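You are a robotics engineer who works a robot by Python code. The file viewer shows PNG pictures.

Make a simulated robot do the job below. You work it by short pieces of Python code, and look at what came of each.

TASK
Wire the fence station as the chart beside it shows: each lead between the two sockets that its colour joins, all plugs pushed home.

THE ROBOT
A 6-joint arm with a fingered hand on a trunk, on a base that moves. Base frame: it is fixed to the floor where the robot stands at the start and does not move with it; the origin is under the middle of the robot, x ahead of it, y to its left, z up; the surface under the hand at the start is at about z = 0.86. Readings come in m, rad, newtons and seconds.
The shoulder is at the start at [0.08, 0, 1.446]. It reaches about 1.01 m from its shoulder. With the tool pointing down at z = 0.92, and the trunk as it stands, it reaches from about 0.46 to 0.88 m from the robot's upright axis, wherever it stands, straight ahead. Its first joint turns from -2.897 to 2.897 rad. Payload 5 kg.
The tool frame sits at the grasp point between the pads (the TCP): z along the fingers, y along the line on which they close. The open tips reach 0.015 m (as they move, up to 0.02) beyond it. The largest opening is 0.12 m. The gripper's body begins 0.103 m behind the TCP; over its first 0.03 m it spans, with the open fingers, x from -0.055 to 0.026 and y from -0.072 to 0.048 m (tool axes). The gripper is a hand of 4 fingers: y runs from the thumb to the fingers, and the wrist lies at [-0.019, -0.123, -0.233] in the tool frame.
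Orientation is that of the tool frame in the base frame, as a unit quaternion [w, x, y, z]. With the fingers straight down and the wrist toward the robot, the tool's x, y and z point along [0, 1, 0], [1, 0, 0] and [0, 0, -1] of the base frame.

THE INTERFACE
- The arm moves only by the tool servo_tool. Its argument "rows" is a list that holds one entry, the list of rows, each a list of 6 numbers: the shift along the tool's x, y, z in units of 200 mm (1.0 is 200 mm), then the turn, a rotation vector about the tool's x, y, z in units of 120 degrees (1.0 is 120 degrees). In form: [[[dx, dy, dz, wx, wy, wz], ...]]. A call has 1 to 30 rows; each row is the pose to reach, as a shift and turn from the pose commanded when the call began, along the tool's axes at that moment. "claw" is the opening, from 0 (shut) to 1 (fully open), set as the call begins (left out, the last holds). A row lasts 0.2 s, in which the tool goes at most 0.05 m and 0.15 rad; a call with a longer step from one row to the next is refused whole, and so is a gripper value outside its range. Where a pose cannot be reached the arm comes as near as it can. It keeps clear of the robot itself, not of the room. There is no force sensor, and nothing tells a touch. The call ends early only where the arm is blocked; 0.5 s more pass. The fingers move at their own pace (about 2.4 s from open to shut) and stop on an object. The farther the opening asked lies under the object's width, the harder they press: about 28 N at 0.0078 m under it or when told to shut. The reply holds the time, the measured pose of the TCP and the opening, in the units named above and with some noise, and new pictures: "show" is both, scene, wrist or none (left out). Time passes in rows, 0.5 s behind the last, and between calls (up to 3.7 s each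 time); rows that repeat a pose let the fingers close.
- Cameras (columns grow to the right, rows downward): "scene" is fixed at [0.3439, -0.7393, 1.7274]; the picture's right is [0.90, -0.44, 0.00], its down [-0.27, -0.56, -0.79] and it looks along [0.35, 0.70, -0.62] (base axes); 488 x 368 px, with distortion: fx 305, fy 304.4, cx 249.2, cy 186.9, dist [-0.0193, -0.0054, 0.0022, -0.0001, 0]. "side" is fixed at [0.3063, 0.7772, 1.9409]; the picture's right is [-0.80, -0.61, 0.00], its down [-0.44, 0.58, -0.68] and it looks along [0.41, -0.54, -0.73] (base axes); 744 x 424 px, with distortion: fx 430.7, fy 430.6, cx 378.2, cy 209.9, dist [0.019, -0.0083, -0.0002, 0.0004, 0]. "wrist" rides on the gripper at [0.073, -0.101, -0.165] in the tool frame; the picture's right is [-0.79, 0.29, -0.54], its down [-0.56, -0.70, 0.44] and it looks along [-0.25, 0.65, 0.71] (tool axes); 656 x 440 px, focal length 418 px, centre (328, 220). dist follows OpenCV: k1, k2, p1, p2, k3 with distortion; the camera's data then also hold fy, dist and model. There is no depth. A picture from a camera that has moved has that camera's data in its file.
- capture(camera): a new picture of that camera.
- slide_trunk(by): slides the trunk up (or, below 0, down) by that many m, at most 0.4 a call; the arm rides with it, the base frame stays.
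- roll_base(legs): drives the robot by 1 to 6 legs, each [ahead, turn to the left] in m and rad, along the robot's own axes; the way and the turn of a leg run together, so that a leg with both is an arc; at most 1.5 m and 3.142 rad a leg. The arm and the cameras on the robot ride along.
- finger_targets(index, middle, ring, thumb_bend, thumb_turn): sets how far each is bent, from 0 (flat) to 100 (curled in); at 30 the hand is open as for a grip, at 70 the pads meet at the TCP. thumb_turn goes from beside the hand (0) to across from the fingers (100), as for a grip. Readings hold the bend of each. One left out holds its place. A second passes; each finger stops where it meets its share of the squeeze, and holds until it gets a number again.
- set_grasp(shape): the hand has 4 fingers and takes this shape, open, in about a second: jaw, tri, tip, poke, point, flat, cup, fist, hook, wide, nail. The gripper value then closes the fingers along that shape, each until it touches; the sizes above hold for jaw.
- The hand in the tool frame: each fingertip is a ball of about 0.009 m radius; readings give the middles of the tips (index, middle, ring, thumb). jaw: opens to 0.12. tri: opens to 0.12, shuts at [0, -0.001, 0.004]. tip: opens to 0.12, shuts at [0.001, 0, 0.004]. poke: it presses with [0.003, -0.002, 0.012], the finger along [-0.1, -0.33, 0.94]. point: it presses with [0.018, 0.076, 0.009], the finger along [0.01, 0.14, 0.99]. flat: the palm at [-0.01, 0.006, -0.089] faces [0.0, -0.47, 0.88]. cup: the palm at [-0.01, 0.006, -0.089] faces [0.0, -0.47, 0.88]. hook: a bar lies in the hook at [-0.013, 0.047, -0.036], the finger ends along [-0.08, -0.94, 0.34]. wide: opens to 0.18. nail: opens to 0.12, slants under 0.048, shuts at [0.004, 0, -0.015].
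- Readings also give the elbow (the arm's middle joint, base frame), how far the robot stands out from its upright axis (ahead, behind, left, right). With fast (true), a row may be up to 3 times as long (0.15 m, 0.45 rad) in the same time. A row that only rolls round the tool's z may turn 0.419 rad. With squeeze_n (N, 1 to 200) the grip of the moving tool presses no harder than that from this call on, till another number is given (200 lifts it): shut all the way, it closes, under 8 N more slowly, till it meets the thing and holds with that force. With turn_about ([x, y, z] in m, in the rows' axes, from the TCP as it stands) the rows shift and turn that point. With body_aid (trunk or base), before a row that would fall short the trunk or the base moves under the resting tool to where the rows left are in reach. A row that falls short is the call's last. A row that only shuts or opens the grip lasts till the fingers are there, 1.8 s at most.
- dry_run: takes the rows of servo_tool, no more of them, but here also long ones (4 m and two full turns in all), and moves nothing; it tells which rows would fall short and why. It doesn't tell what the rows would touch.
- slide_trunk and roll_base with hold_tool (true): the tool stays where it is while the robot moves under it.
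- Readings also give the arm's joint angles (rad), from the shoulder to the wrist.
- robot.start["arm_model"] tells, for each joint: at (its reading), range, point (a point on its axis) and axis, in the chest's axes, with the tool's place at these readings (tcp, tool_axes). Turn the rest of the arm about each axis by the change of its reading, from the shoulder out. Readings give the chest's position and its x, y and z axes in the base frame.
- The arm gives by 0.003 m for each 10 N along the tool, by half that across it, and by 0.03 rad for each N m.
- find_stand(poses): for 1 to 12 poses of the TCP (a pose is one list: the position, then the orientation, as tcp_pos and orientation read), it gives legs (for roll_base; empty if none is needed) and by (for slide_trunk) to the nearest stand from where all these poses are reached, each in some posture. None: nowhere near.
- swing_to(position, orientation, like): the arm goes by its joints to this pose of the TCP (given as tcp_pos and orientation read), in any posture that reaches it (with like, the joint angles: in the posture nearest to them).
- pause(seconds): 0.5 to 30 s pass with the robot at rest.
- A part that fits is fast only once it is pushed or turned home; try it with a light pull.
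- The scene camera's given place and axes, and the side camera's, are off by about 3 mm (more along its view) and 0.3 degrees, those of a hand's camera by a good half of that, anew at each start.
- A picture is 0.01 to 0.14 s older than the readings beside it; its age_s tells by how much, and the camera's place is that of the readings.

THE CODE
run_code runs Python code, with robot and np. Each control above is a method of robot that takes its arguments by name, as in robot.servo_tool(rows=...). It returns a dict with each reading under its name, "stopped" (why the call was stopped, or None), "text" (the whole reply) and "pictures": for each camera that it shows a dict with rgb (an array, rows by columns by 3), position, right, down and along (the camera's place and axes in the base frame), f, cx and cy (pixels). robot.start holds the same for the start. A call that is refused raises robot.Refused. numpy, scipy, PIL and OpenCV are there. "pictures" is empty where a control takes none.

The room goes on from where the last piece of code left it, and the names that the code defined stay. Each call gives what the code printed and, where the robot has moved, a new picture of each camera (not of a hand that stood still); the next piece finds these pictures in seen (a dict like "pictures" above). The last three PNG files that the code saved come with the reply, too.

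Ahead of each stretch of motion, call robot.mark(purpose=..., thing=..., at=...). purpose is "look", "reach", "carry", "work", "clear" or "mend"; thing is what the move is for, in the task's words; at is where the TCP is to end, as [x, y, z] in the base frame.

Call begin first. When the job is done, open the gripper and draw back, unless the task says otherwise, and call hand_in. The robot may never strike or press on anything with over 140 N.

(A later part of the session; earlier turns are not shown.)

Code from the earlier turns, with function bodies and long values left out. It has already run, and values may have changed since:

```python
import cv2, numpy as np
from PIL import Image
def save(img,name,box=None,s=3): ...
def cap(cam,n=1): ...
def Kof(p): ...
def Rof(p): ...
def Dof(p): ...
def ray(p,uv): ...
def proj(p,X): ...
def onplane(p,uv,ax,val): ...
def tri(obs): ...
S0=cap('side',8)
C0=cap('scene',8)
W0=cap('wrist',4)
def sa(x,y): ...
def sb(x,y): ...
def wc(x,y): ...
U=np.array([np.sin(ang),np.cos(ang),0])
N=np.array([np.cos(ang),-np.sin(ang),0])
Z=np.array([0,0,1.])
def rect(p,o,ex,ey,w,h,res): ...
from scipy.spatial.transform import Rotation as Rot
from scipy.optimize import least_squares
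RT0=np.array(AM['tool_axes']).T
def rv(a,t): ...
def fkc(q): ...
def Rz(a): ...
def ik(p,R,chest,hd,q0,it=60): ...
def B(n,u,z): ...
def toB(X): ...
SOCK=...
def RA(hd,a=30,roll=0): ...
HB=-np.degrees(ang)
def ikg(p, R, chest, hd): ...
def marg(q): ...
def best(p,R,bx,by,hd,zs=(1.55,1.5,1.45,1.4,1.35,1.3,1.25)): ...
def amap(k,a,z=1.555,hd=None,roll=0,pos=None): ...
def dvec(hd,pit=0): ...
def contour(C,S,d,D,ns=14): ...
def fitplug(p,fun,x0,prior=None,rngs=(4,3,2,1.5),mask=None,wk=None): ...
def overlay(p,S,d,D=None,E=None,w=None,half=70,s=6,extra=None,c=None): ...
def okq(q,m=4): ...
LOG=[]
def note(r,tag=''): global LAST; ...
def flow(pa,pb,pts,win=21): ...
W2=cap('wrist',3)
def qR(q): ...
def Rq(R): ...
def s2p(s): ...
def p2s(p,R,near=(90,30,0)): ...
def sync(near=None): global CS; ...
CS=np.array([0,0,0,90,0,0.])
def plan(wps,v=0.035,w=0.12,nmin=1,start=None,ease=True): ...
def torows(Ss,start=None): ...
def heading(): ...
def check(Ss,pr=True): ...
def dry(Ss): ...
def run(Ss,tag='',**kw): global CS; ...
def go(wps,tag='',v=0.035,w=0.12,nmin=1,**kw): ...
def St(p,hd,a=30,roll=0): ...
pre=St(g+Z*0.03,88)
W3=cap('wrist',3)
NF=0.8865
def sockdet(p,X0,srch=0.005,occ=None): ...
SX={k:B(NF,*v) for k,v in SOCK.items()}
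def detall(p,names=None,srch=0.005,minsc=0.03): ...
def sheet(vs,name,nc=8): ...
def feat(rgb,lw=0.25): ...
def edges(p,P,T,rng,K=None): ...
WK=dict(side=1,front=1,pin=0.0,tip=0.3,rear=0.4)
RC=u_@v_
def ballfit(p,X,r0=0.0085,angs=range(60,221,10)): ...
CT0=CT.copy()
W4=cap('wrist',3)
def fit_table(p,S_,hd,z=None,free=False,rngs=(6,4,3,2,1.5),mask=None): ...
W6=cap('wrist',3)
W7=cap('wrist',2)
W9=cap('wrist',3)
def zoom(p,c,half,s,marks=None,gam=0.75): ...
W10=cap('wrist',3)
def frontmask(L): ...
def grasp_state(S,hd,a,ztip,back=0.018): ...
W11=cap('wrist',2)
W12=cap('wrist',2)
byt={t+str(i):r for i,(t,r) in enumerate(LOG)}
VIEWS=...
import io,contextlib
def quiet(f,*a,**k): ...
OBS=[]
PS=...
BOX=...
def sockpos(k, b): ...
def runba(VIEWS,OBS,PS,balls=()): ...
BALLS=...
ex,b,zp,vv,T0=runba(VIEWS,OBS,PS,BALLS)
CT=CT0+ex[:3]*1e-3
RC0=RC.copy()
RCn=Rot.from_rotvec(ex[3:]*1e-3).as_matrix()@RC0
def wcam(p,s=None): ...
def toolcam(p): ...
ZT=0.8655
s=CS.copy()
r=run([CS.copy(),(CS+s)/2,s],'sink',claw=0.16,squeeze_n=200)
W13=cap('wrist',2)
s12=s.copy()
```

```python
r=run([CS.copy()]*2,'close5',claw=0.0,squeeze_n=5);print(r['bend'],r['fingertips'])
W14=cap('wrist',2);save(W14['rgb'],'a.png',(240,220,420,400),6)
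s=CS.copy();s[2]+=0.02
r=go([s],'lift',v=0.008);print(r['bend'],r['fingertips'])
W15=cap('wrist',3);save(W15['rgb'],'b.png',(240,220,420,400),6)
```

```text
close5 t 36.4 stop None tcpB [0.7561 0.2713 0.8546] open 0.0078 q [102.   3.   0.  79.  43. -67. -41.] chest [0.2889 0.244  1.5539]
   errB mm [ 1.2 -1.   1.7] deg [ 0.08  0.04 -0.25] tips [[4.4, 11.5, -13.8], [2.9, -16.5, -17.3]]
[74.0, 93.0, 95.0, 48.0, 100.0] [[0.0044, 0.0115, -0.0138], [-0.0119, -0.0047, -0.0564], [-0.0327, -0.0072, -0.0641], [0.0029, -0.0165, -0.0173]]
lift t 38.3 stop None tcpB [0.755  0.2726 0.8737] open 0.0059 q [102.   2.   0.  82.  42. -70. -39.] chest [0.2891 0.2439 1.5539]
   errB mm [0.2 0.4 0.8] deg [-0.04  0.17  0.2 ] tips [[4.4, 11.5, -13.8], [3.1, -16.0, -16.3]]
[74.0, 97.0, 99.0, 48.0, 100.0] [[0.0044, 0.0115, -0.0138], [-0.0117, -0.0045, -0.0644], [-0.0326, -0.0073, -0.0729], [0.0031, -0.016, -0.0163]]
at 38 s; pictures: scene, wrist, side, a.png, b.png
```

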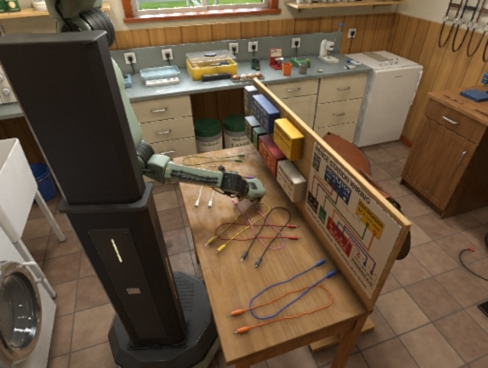

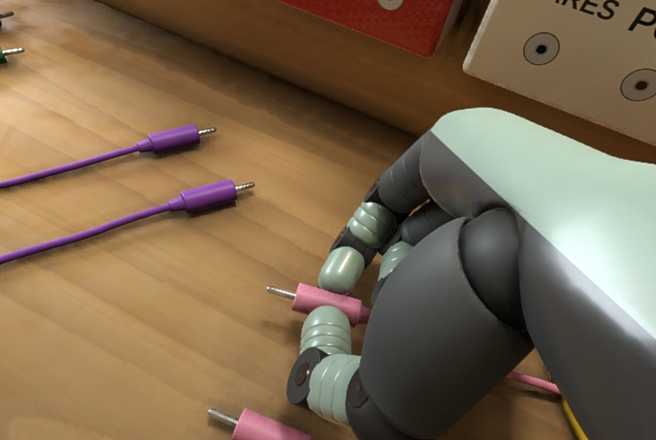

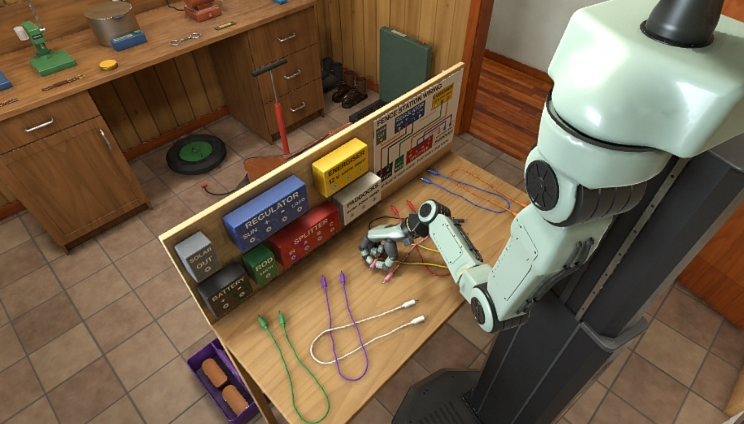

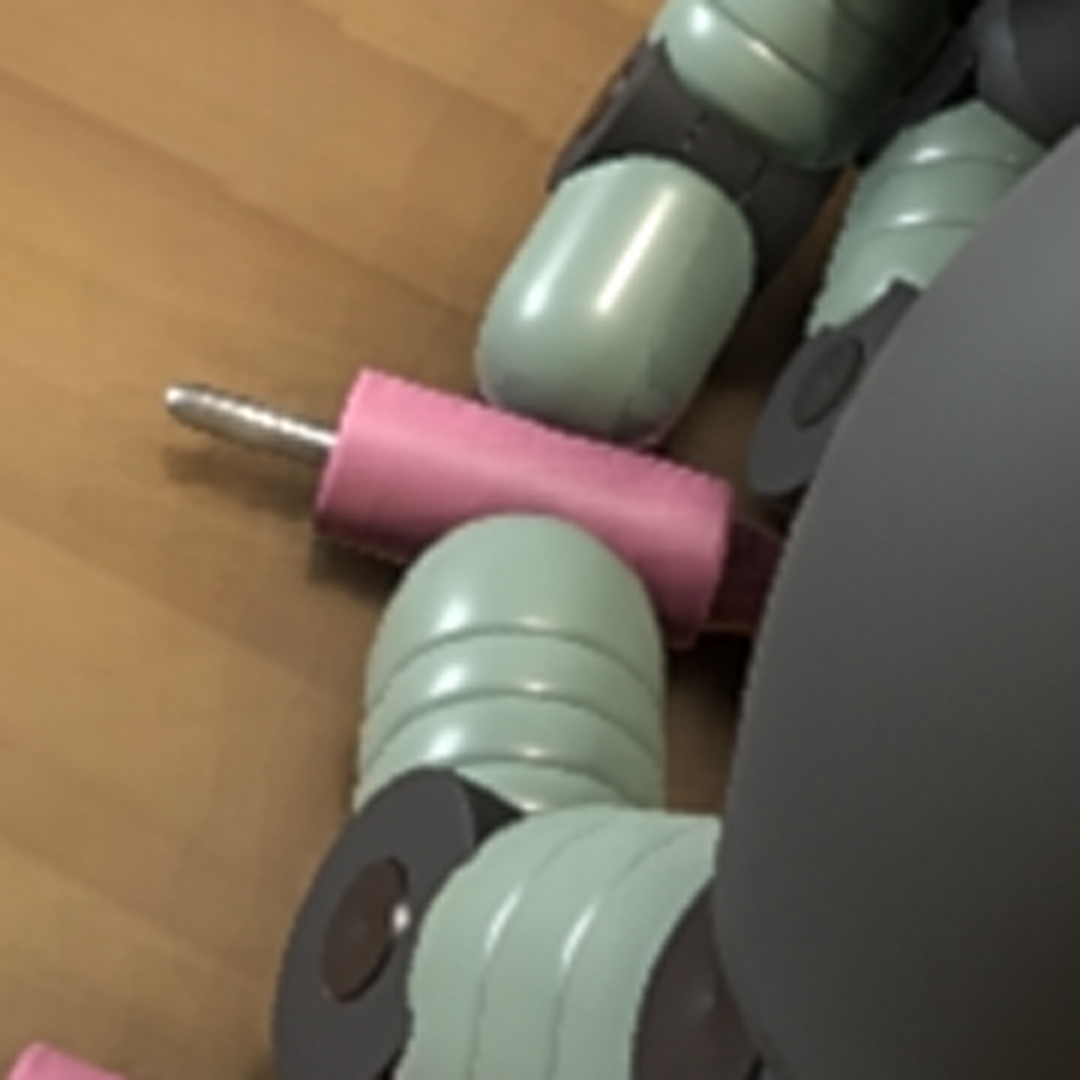

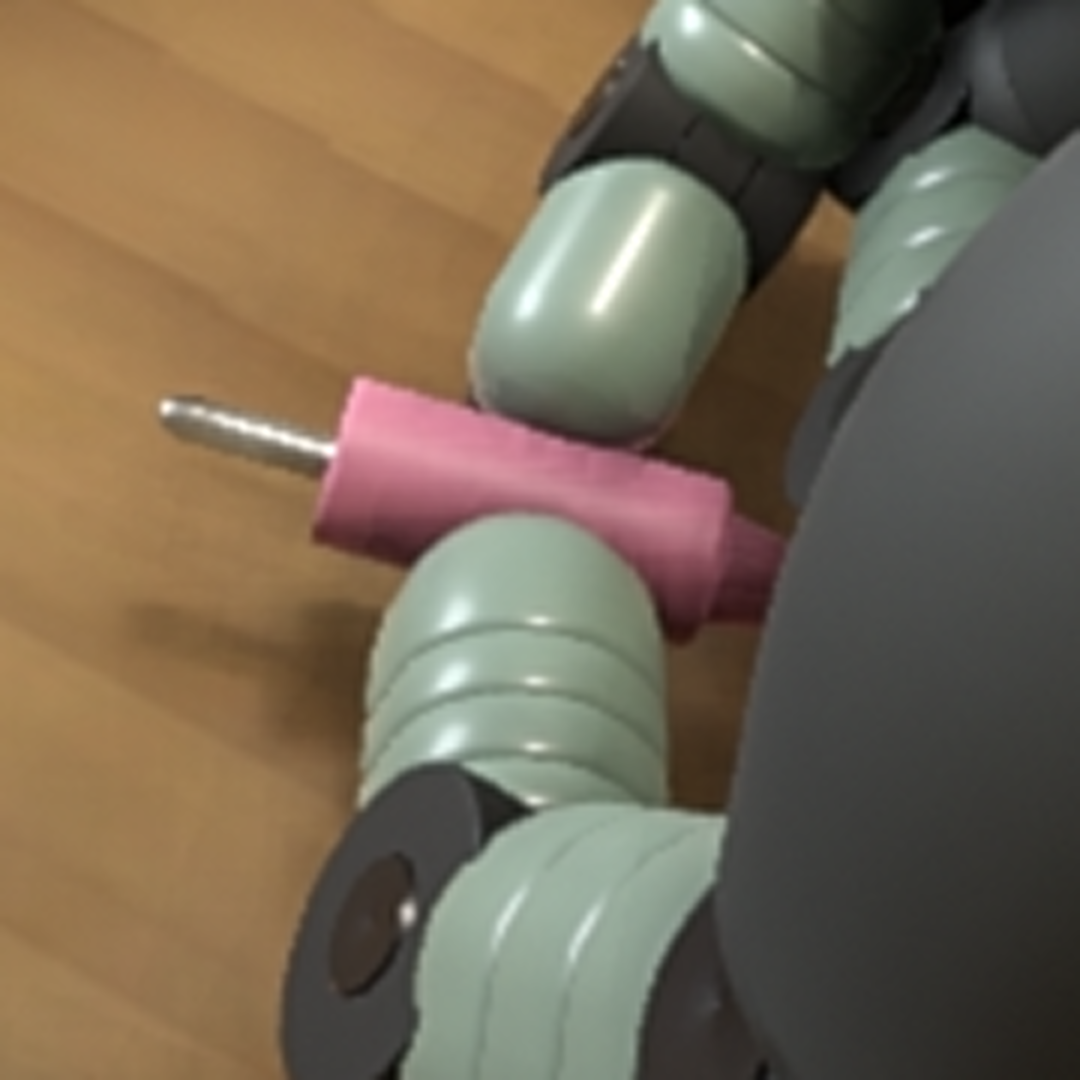

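```python
DIM=dict(r=0.0065,Lb=0.030,Lp=0.0135,rp=0.0016)
def handmask(p):
    # drop contour points that lie on the thumb
    def m(P,K,S,d):
        uv=proj(p,P);s=(P-S)@d;c=proj(p,S+s[:,None]*d);low=uv[:,1]>c[:,1]
        return np.where((low&(s<-0.007))|(uv[:,0]>366),0.,1.)
    return m
def dtool(a,yaw): a,yaw=np.radians(a),np.radians(yaw);return np.array([np.cos(a)*np.cos(yaw),np.sin(yaw),np.sin(a)*np.cos(yaw)])
def fit_hand(W,M0,a0,y0,sM=(3,1.5,0.4),sa=6,sy=3,rngs=(5,3,2,1.5),back=0.018,dims=None):
    # M: axis point at the pinch, in tool frame; errors along axis, across, vertical
    p=toolcam(W);d0=dtool(a0,0);e=np.array([0,1.,0]);v=np.cross(d0,e);D=dims or DIM
    def fun(x):
        d=dtool(x[3],x[4]);return M0+(x[0]*d0+x[1]*e+x[2]*v)*1e-3+back*d,d,dict(D,Lp=D['Lp']+x[5]*1e-3)
    x,E,w,err=fitplug(p,fun,[0,0,0,a0,y0,0],rngs=rngs,wk=WK,mask=handmask(p),prior=lambda x:np.r_[x[:3]/sM,(x[3]-a0)/sa,(x[4]-y0)/sy,x[5]/0.3])
    S,d,D=fun(x);print('hand: x',x.round(2),'S',(S*1e3).round(1),'tip',((S+d*DIM['Lp'])*1e3).round(1),'e %.2f'%err)
    return S,d,x,overlay(p,S,d,D,E,w,half=55,s=5)
# on the table: tips' height known
s14=CS.copy();s14[2]=0.8543;W14c=wcam(W14,s14)
S,h,im0=fit_table(W14c,[0.785,0.188,ZT],91,free=True,mask=handmask(W14c))
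St14=W14c['Rt'].T@(S-W14c['tcp']);dt14=W14c['Rt'].T@dvec(h);print(St14*1e3,np.degrees([np.arctan2(dt14[2],dt14[0]),np.arcsin(dt14[1])]))
M0=St14-0.018*dt14;print('M0',M0*1e3)
S,d,x,im1=fit_hand(W14,M0,25,0)
S,d,x,im2=fit_hand(W15,M0,25,0)
fit_hand(W14,M0,25,0,sM=(3,5,10),sa=30,sy=30);fit_hand(W15,M0,25,0,sM=(3,5,10),sa=30,sy=30)
sheet([im0,im1,im2],'a.png',3)
```

```text
plug S [0.7811 0.1879 0.8655] hd 93.4 [ 6.47 29.96 13.66] e 0.41
[18.0627 -2.1502 -3.9321] [25.0106 -2.4775]
M0 [  1.7658  -1.3721 -11.5351]
hand: x [-0.04 -0.04  0.   25.57 -2.1   0.13] S [18.  -2.1 -3.8] tip [30.1 -2.6  2. ] e 0.42
hand: x [-0.08 -0.31  0.1  25.47 -3.95  0.18] S [17.9 -2.9 -3.8] tip [30.  -3.9  2. ] e 0.48
hand: x [ 0.   -0.02  0.03 25.03 -2.45  0.09] S [18.  -2.2 -3.9] tip [30.3 -2.7  1.8] e 0.41
hand: x [ 0.09  0.15  0.87 24.22 -4.75  0.12] S [17.8 -2.7 -3.4] tip [30.1 -3.8  2.2] e 0.45
at 38 s; pictures: a.png
```

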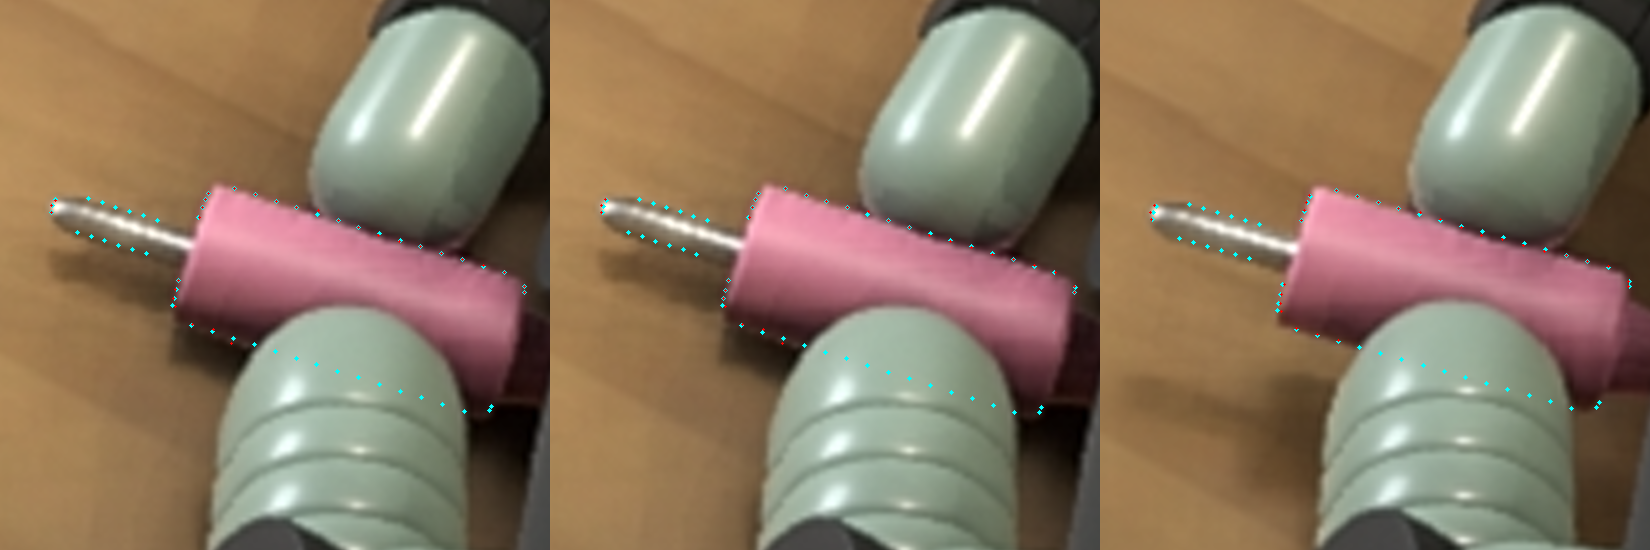

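```python
HN=HB-np.degrees(b[1]*1e-3);NN=dvec(HN);UU=np.cross(Z,NN)
def aim(X,gap,St_,dt_,roll=0,pitch=0,yaw=0):
    # tool pose that puts the pin's tip 'gap' before socket X
    a=np.degrees(np.arctan2(dt_[2],dt_[0]));R=RA(HN+yaw,a+pitch,roll);want=dvec(HN+yaw,pitch)
    cur=R@dt_;ax=np.cross(cur,want);R=Rot.from_rotvec(ax/max(np.linalg.norm(ax),1e-9)*np.arcsin(np.linalg.norm(ax))).as_matrix()@R
    p=X-NN*gap-R@(St_+dt_*DIM['Lp'])
    return p2s(p,R,(HN,a,roll))
HS,Hd,x,_=fit_hand(W15,M0,25,-2)
robot.mark(purpose='carry',thing='pink lead, first plug, to PADDOCKS MARES',at=aim(SX['MARES'],0,HS,Hd)[:3].tolist())
s1=aim(SX['MARES'],0.025,HS,Hd);print(s1,toB(s1[:3]))
P=plan([St(CS[:3]+Z*0.04,88,25),St(B(0.77,0.245,0.955),35,25),s1-np.r_[NN*0.02,0,0,0],s1]);check(P)
r=run(P,'pre MARES');print(r['fingertips'])
W16=cap('wrist',3);save(W16['rgb'],'b.png',(160,180,400,400),5)
HS,Hd,x,im=fit_hand(W16,M0,25,-3);Image.fromarray(im).save('a.png')
o,v=detall(wcam(W16));sheet(v,'c.png')
```

```text
hand: x [-0.04 -0.31  0.11 24.96 -4.25  0.14] S [18.  -3.  -3.9] tip [30.2 -4.   1.8] e 0.47
[  0.8552   0.1224   0.9579 -11.8044  24.962   -0.    ] [0.8325 0.231  0.9579]
rows 17 qmin [ 68. -11.   0.  88. -41. -83. -34.] qmax [102.   5.   0. 109.  41. -54. 108.]
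pre MARES t 42.2 stop None tcpB [0.833  0.2305 0.9588] open 0.0036 q [ 68.   5.   0.  93. -41. -83. 108.] chest [0.2893 0.2438 1.5539]
   errB mm [ 0.5 -0.5  0.9] deg [ 0.02 -0.12  0.05] tips [[5.2, 10.5, -13.7], [3.1, -16.0, -16.3]]
[[0.0052, 0.0105, -0.0137], [-0.0117, -0.0045, -0.0644], [-0.0326, -0.0073, -0.0729], [0.0031, -0.016, -0.0163]]
hand: x [ 0.72 -3.34  0.04 22.24  2.83 -0.17] S [19.  -3.8 -4.4] tip [31.5 -3.2  0.7] e 0.64
   MARES [217.03 273.64] [-0.  -2.1 -3.9] 0.048
   PONY [252.23 201.4 ] [-0.  -3.1 -3.5] 0.031
   HERD [278.61 147.76] [ 0.  -3.8 -3.5] 0.023
at 42 s; pictures: scene, wrist, side, b.png, a.png, c.png
```

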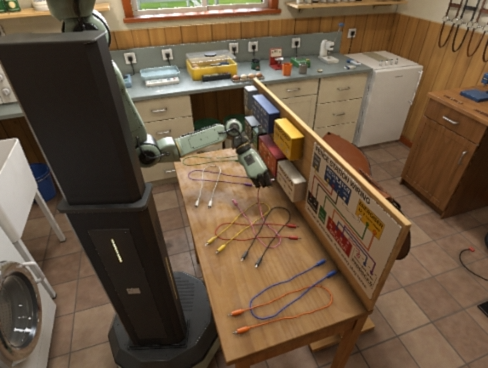

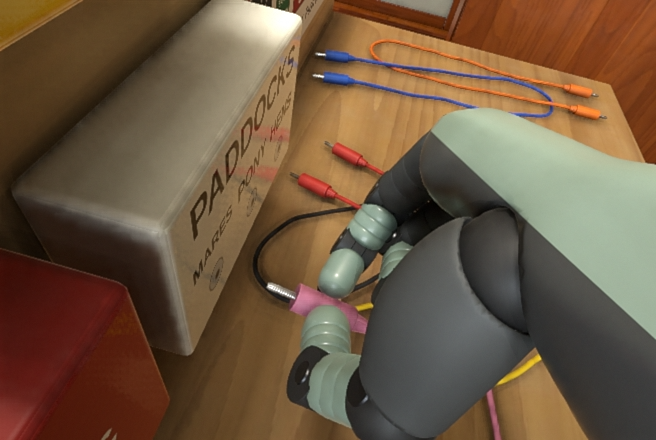

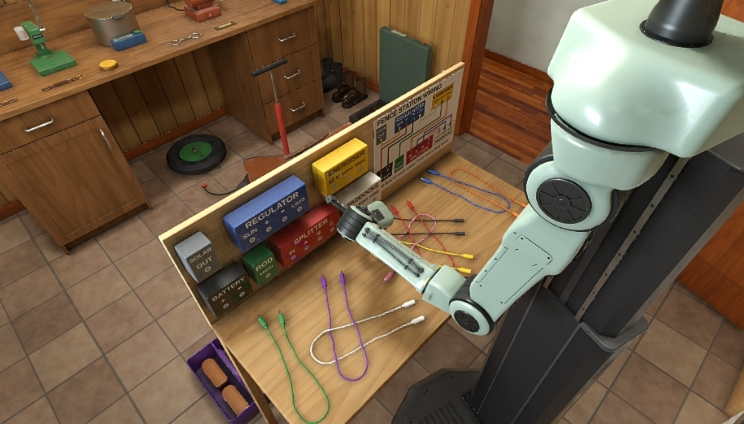

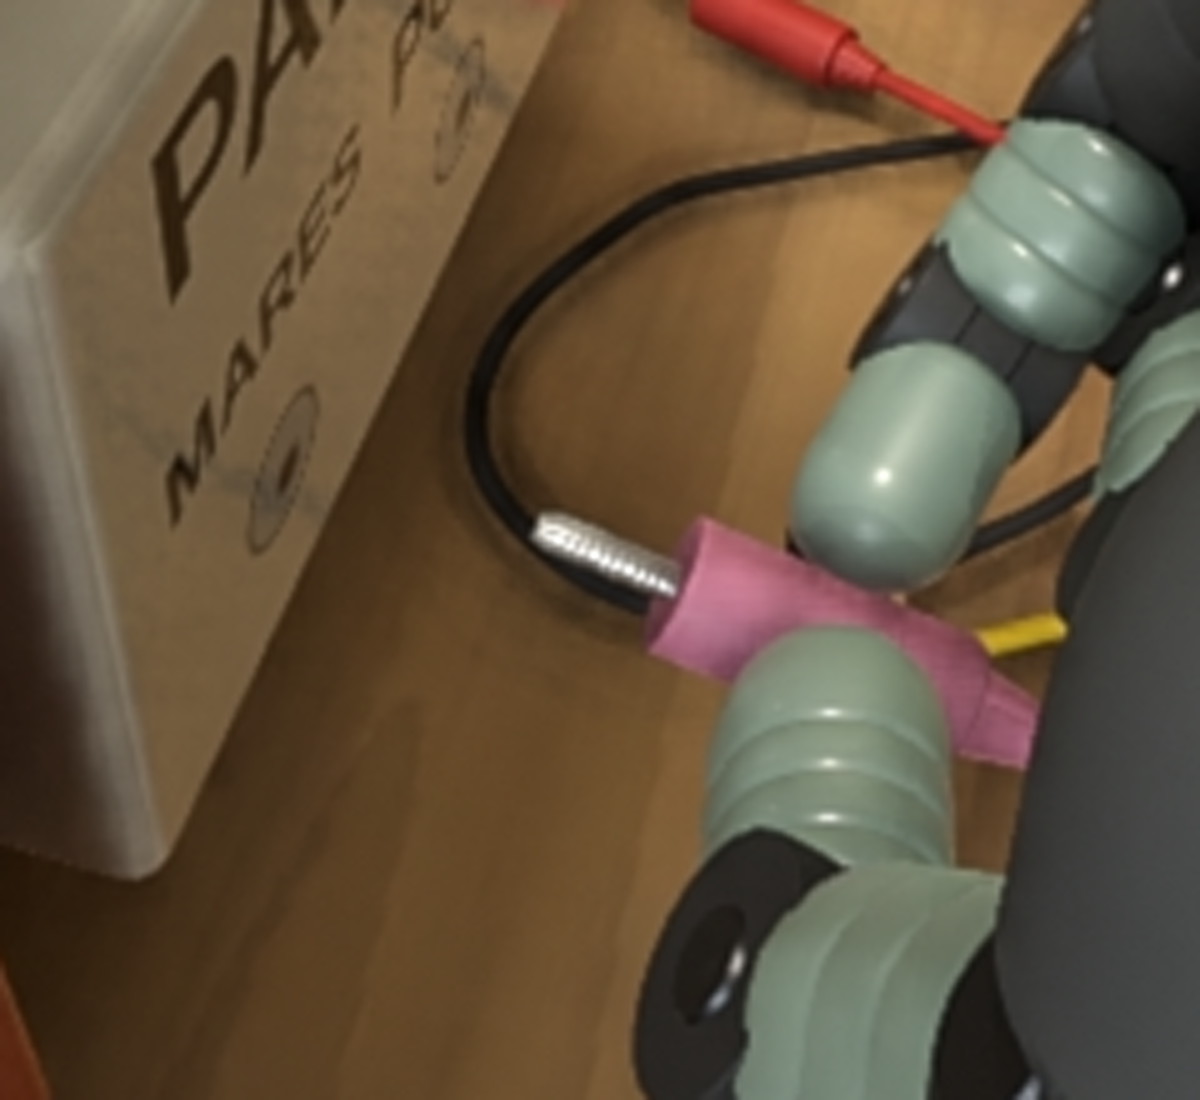

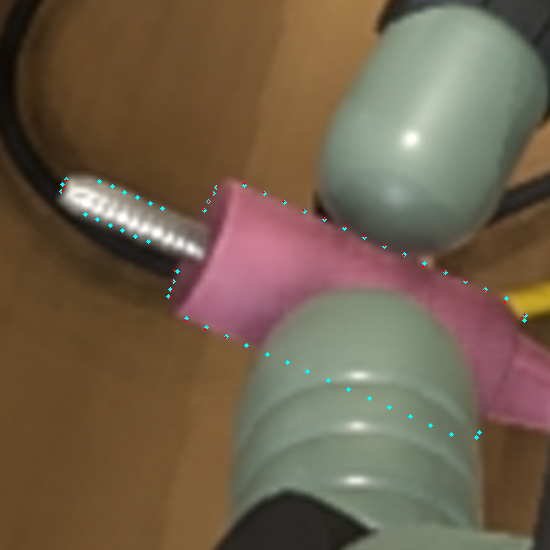

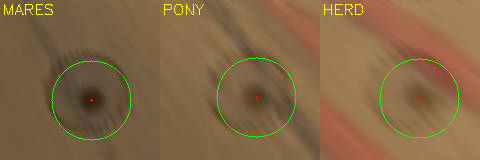

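```python
ims=[]
for a0,y0 in[(15,0),(5,-3),(-3,-8)]:
    S,d,x,im=fit_hand(W16,M0+np.array([0,-0.001,0]),a0,y0,sM=(3,2,1.5),sa=30,sy=30,rngs=(7,5,3,2,1.5));ims.append(im)
sheet(ims,'a.png',3)
S1=cap('side',4);C1=cap('scene',6)
p,R=s2p(CS);mk=[p+R@S,p+R@(S+d*0.0135),p+R@(S-d*0.03)]
Image.fromarray(np.hstack([zoom(S1,proj(S1,p+R@[0,-0.04,-0.06])[0],50,7,mk),zoom(C1,proj(C1,p+R@[0,0,-0.03])[0],35,10,mk)])).save('b.png')
```

```text
hand: x [ 0.45 -1.93  0.8   6.   -6.54  0.08] S [19.8 -6.4 -8.8] tip [33.1 -7.9 -7.4] e 0.43
hand: x [ 0.72 -2.71 -0.3  24.33  4.21 -0.03] S [18.9 -3.8 -4.4] tip [31.1 -2.8  1.2] e 0.53
hand: x [ 0.18 -1.93  0.9   5.98 -6.56  0.08] S [19.8 -6.4 -8.8] tip [33.1 -7.9 -7.4] e 0.43
at 43 s; pictures: a.png, b.png
```

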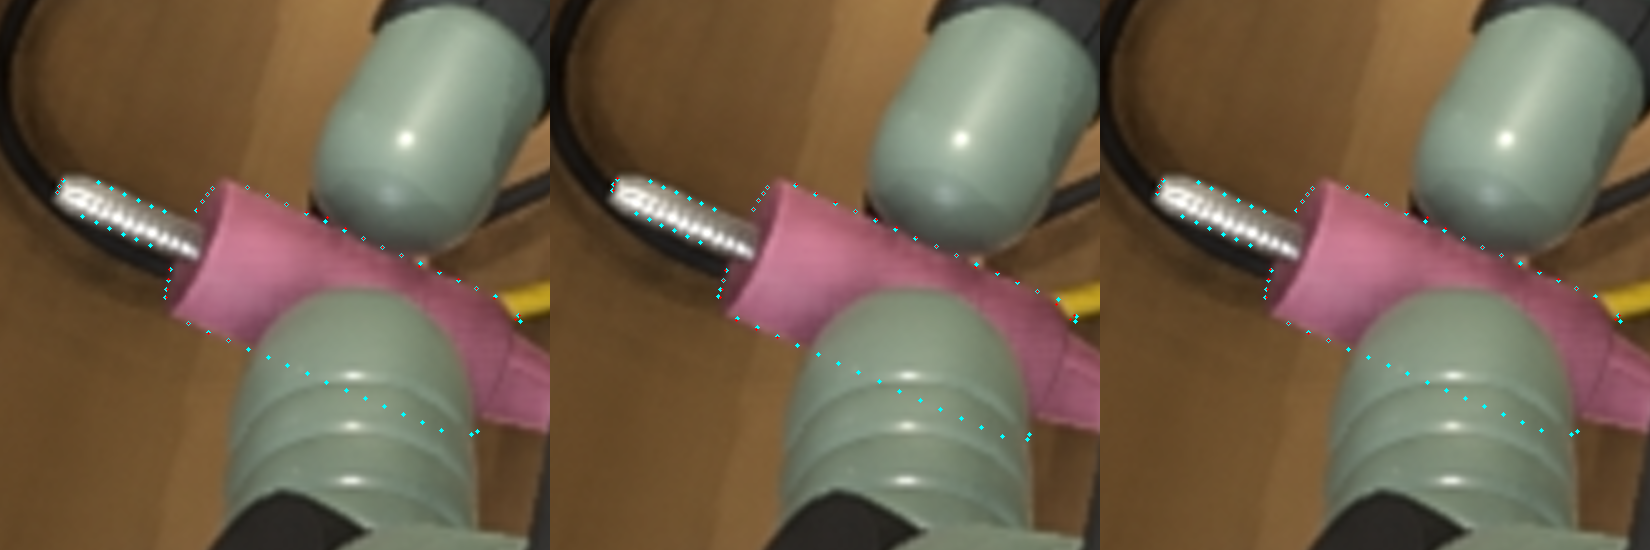

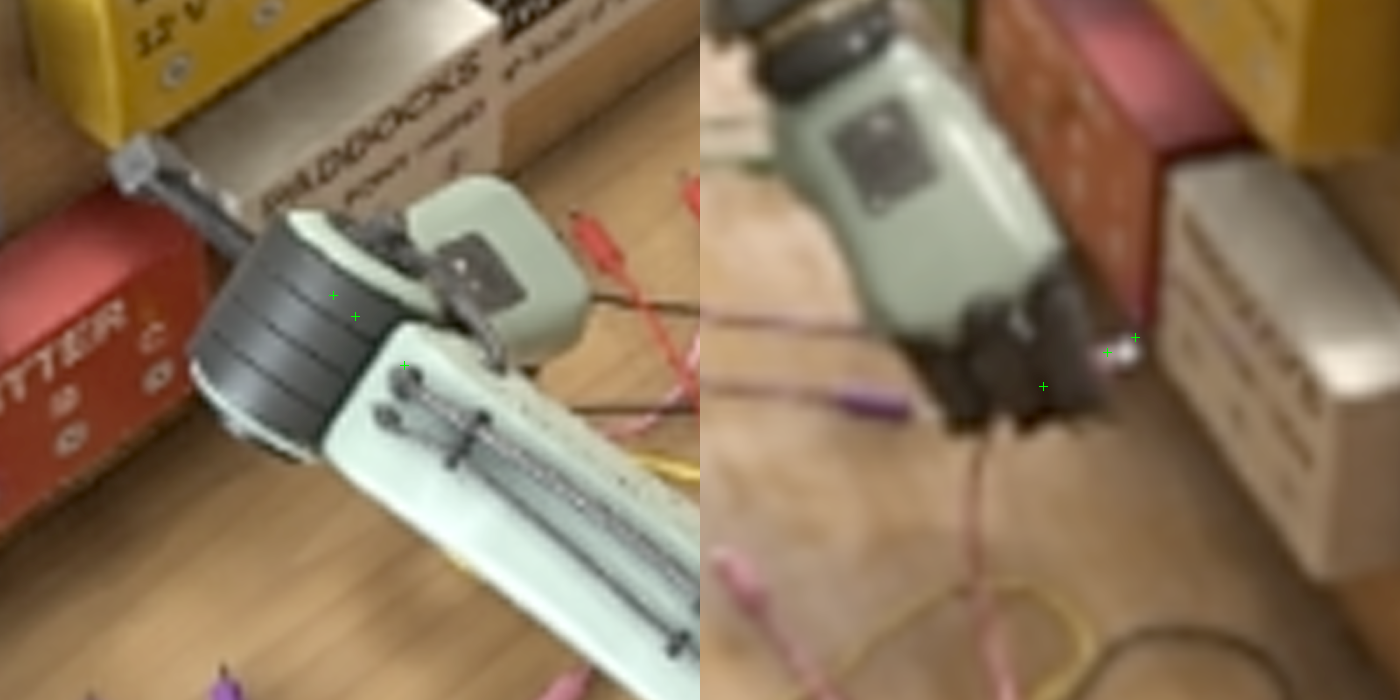

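```python
r=run([CS.copy()]*3,'firm',claw=0.0,squeeze_n=14);print(r['bend'],r['fingertips'])
W17=cap('wrist',3);save(W17['rgb'],'b.png',(160,180,400,400),5)
S,d,x,im=fit_hand(W17,M0+np.array([0,-0.002,0]),3,-5,sM=(3,2,1.5),sa=30,sy=30,rngs=(7,5,3,2,1.5));Image.fromarray(im).save('a.png')
```

```text
firm t 43.3 stop None tcpB [0.8327 0.2306 0.9586] open 0.0034 q [ 68.   5.   0.  93. -41. -83. 108.] chest [0.2893 0.2439 1.5539]
   errB mm [ 0.2 -0.5  0.7] deg [ 0.08 -0.01  0.3 ] tips [[4.3, 9.9, -12.4], [3.4, -14.2, -16.8]]
[74.0, 100.0, 100.0, 48.0, 100.0] [[0.0043, 0.0099, -0.0124], [-0.0107, -0.004, -0.0688], [-0.0334, -0.0061, -0.0764], [0.0034, -0.0142, -0.0168]]
hand: x [ 0.42 -0.71  1.16  4.87 -4.29  0.06] S [20.  -5.4 -8.8] tip [33.4 -6.4 -7.7] e 0.41
at 43 s; pictures: scene, wrist, side, b.png, a.png
```

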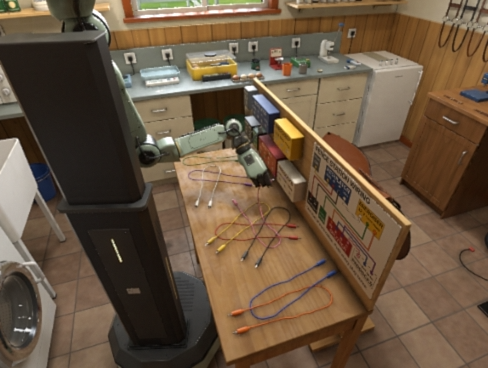

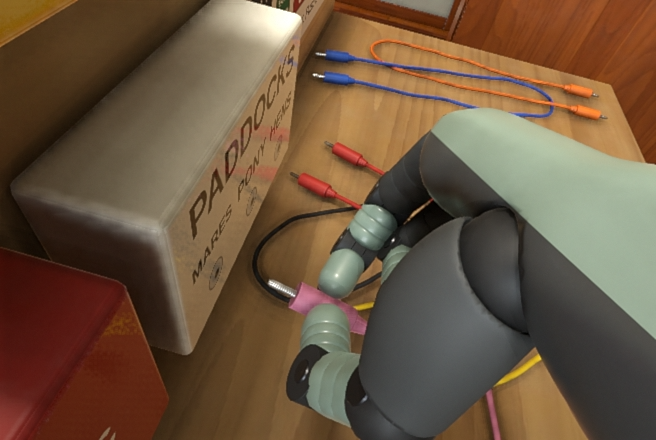

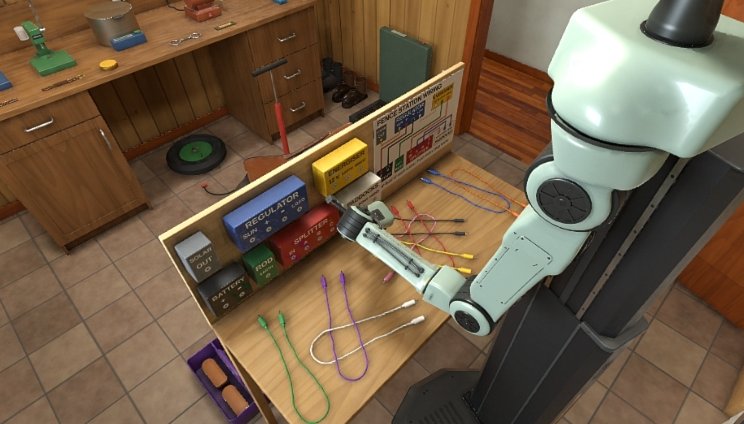

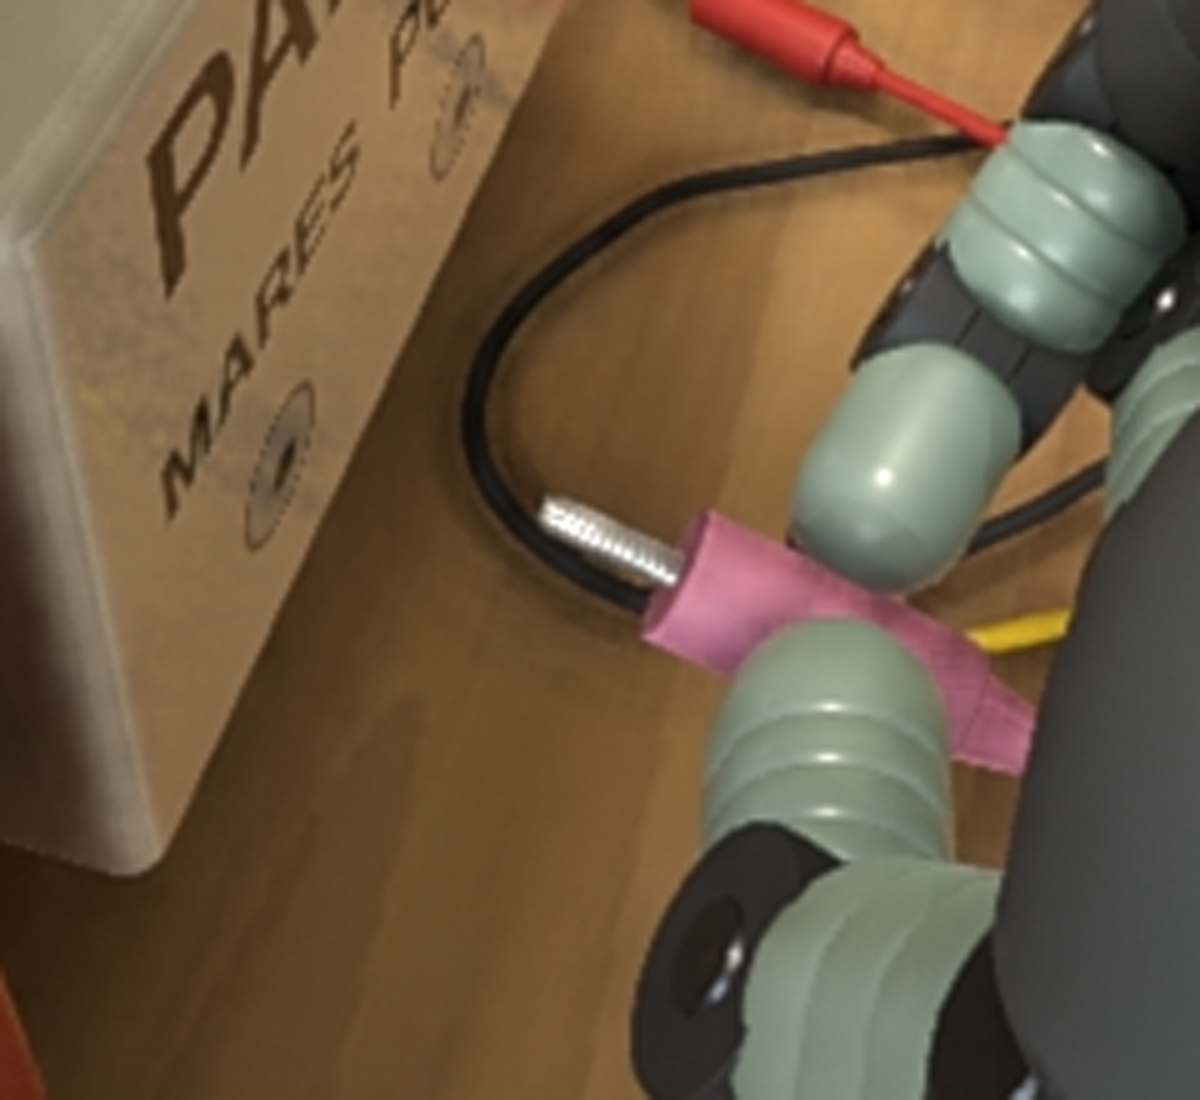

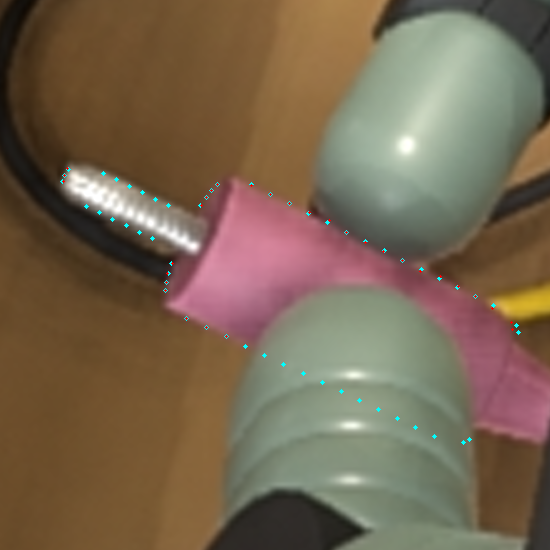

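```python
W17c=wcam(W17)
def onN(p,uv,n): 
    d=ray(p,uv);t=(n-p['position']@N)/(d@N);return p['position']+t*d
def onU(p,uv,u): 
    d=ray(p,uv);t=(u-p['position']@U)/(d@U);return p['position']+t*d
o,v=detall(W17c,['MARES','PONY','HERD'],srch=0.008)
print('pad TLF',toB(tri([(W17c,(166,233)),(S0,sa(964,371))])[0]),'TLB',toB(tri([(W17c,(13,188)),(S0,sa(913,322))])[0]),'TRB',toB(tri([(W17c,(215,0)),(S0,sa(1105,208))])[0]))
for nm,uv in [('reg TLB',sa(365,442)),('reg TRB',sa(719,226)),('ener TLB',sa(809,176)),('ener TRB',sa(1029,38)),('solar TRB',sa(250,508))]: print(nm,toB(onplane(S0,uv,2,1.1985)))
for nm,uv in [('reg BL',sa(468,613)),('reg BR',sa(800,398)),('ener BL',sa(884,339)),('reg TL',sa(420,487)),('spl TL',sa(647,591)),('pad TL',sa(964,371))]: print(nm,toB(onN(S0,uv,NF)))
print('board/table',toB(onplane(C0,(370,309),2,0.86)),toB(onplane(W0,(250,72),2,0.86)),toB(onplane(W0,(330,150),2,0.86)),toB(onplane(wcam(W3,pre),(300,120),2,0.86)))
def toolview(p,pos,R):
    q=dict(p);q['position']=R.T@(p['position']-pos);Rc=Rof(p)@R;q.update(right=Rc[0],down=Rc[1],along=Rc[2]);return q
p,R=s2p(CS)
c0=proj(S0,np.array(robot.start['tcp_pos'])+RT0@np.array(robot.start['fingertips'][0])+[-.08,0,.08])[0];uv0=c0-45+np.array([528,417])/8
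c1=proj(S1,p+R@[0,-0.04,-0.06])[0];uv1=c1-50+np.array([136,165])/7
bias=np.array([-0.5,0.7])
print(tri([(toolview(S0,np.array(robot.start['tcp_pos']),RT0),uv0-bias),(toolview(S1,p,R),uv1-bias)]))
S1=cap('side',8)
Image.fromarray(zoom(S1,uv1+[8,6],22,20,[p+R@CT])).save('a.png')
Image.fromarray(zoom(S0,uv0+[0,-6],22,20,[W0['position']])).save('b.png')
```

```text
MARES [216.61 272.19] [-0.  -1.8 -2.2] 0.058
   PONY [251.92 200.76] [-0.  -2.3 -2.1] 0.036
   HERD [278.37 147.35] [-0.  -2.4 -2.2] 0.024
pad TLF [0.8774 0.2737 1.0522] TLB [1.0001 0.2143 0.9644] TRB [0.937  0.1014 1.0306]
reg TLB [0.9302 0.587  1.1985]
reg TRB [0.9321 0.3804 1.1985]
ener TLB [0.9296 0.3234 1.1985]
ener TRB [0.9331 0.162  1.1985]
solar TRB [0.9318 0.6447 1.1985]
reg BL [0.8865 0.5846 1.1067]
reg BR [0.8865 0.3788 1.1031]
ener BL [0.8865 0.3197 1.1053]
reg TL [0.8865 0.5849 1.2004]
spl TL [0.8865 0.492  1.0397]
pad TL [0.8865 0.2662 1.0405]
board/table [ 0.9462 -0.3375  0.86  ] [0.9443 0.3025 0.86  ] [0.9373 0.1887 0.86  ] [0.9534 0.3681 0.86  ]
(array([ 0.0799, -0.1145, -0.1833]), [array([0.6, 0.5]), array([ 0.6, -0.4])])
at 43 s; pictures: a.png, b.png
```

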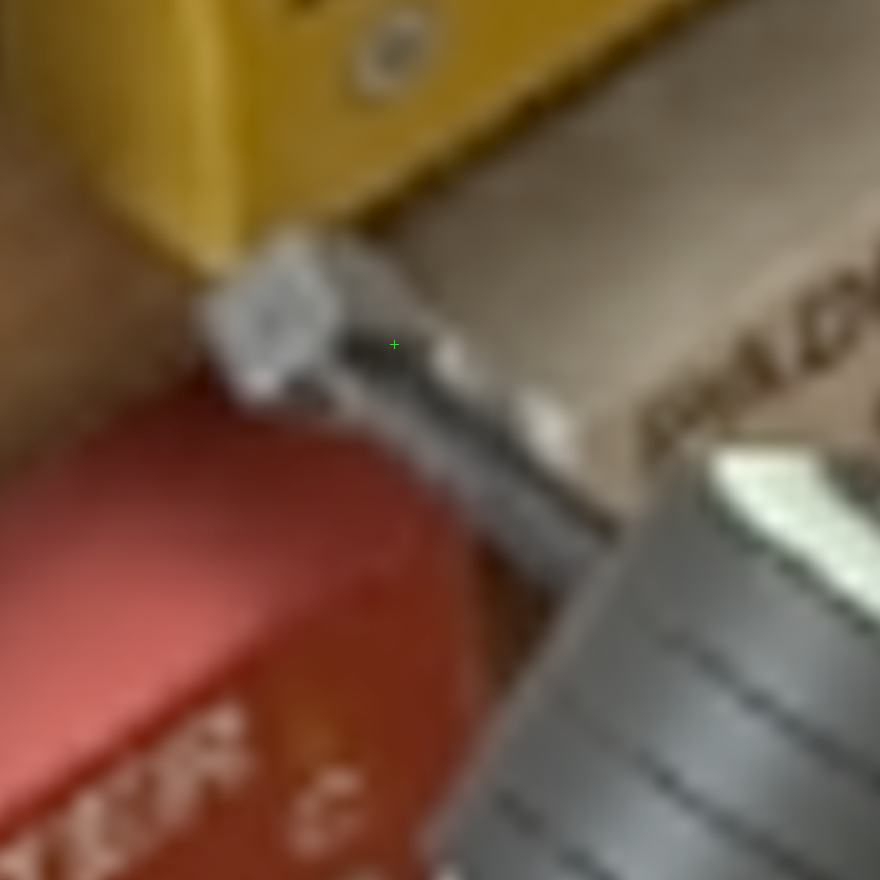

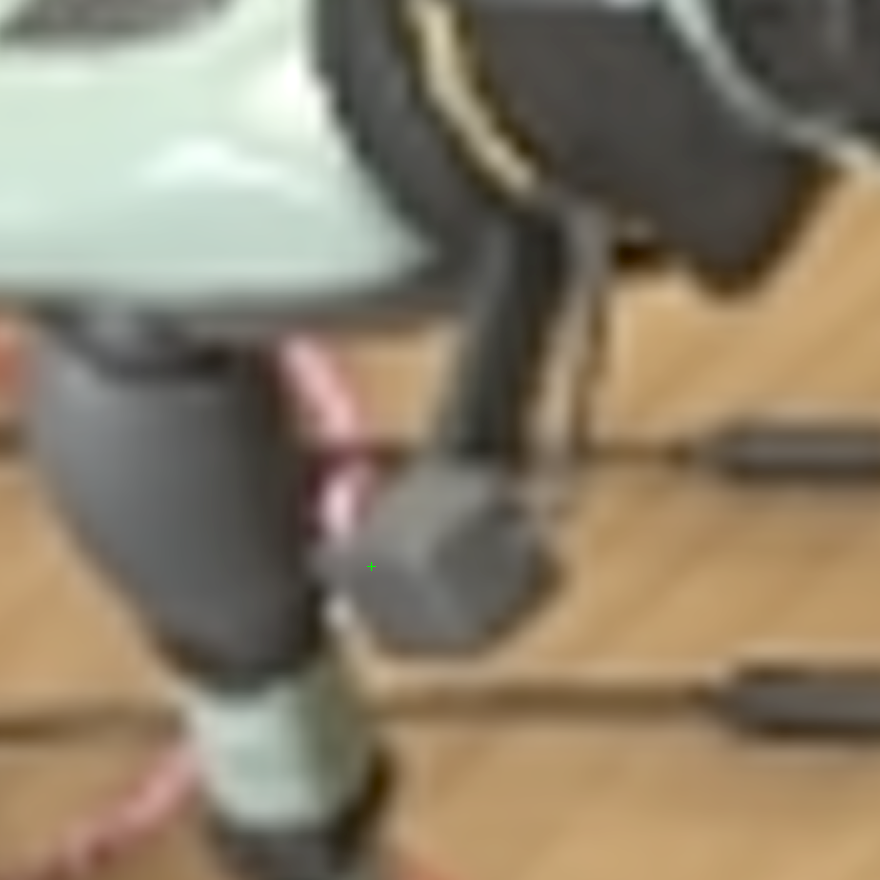

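```python
def contour(C,S,d,D,ns=14):
    v=(C-S)-((C-S)@d)*d;L=np.linalg.norm(v);v=v/L;e=np.cross(d,v)
    r=D['r'];Lb=D['Lb'];P=[];T=[];K=[]
    th=np.arccos(r/L)
    for sg in(1,-1):
        o=r*(np.cos(th)*v+sg*np.sin(th)*e)
        for s in np.linspace(-Lb+0.002,-0.0015,ns): P.append(S+s*d+o);T.append(o/r);K.append('side')
    behind=(C-S)@d<0
    for sg in(1,-1):
        for t in np.radians([28,38,48,58]):
            w=(1 if behind else -1)*np.cos(t)*v+sg*np.sin(t)*e
            P.append(S+(r-0.0003)*w);T.append(d);K.append('front')
    for t in np.radians([-45,-33,-22,22,33,45]):
        P.append(S+(r-0.0003)*(np.cos(t)*v+np.sin(t)*e));T.append(d);K.append('rim' if (C-S)@d>0.03 else 'off')
    for sg in(1,-1):
        for s in np.linspace(0.004,D['Lp']-0.003,6): P.append(S+s*d+sg*D['rp']*e);T.append(sg*e);K.append('pin')
    w=np.cross(e,(C-S)/np.linalg.norm(C-S));w*=np.sign(w@d)
    for t in(-0.4,0,0.4): 
        n_=np.cos(t)*w+np.sin(t)*e;P.append(S+(D['Lp']-0.0012)*d+0.0012*n_);T.append(n_);K.append('tip')
    rb=(C-S+Lb*d)@d<0
    for sg in(1,-1):
        for t in np.radians([58,68]):
            w=(-1 if rb else 1)*np.cos(t)*v+sg*np.sin(t)*e
            P.append(S-Lb*d+(r-0.0003)*w);T.append(-d);K.append('rear')
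    for t in np.radians([-45,-30,-15,0,15,30,45]):
        P.append(S-Lb*d+(r-0.0003)*(np.cos(t)*v+np.sin(t)*e));T.append(-d);K.append('rrim')
    return np.array(P),np.array(T),np.array(K)
WK=dict(side=1,front=1,pin=0.0,tip=0.4,rear=0.4,rim=1.0,off=0,rrim=0.6)
MG=np.array([0.002,-0.004,-0.0108])
HS,Hd,x,im=fit_hand(W17,MG,5,-4,sM=(3,2,0.7),sa=30,sy=30,rngs=(4,3,2,1.5,1.5));Image.fromarray(im).save('a.png')
def aimt(X,gap,tipt,a,yaw=0,roll=0):
    # hand at lean a; tool point tipt put 'gap' before X
    R=RA(HN+yaw,a,roll);return np.r_[X-NN*gap-R@tipt,HN+yaw,a,roll]
XM=SX['MARES']-N*0.0004-U*0.0005
tipc=HS+Hd*(DIM['Lp']-0.0015)
robot.mark(purpose='work',thing='pink plug into PADDOCKS MARES',at=aimt(XM,-0.012,tipc,25)[:3].tolist())
s1=aimt(XM,0.004,tipc,23,-2)
r=go([(CS+s1)/2-np.r_[0,0,0.003,0,0,0],s1],'at hole',v=0.012)
W18=cap('wrist',3);save(W18['rgb'],'b.png',(220,200,380,360),7)
HS,Hd,x,im=fit_hand(W18,MG,5,-4,sM=(3,2,0.7),sa=30,sy=30,rngs=(4,3,2,1.5,1.5))
print(proj(wcam(W18),XM))
C1=cap('scene',8);Image.fromarray(zoom(C1,proj(C1,XM)[0],20,20,[XM])).save('c.png')
```

```text
hand: x [ 0.23 -0.17  0.27  7.35 -2.97 -0.12] S [20.  -5.1 -8.2] tip [33.4 -5.8 -6.5] e 0.43
at hole t 44.4 stop None tcpB [0.8551 0.2273 0.9514] open 0.0034 q [ 69.   9.   0.  88. -40. -81. 105.] chest [0.2895 0.2438 1.5539]
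   errB mm [ 0.7 -0.3  1. ] deg [-0.03 -0.05 -0.06] tips [[4.3, 9.9, -12.4], [3.4, -14.2, -16.8]]
hand: x [-0.45  0.02  0.47  4.95 -4.51  0.08] S [19.4 -5.4 -8.8] tip [32.8 -6.5 -7.7] e 0.52
[[261.7743 279.4311]]
at 44 s; pictures: scene, wrist, side, a.png, b.png, c.png
```

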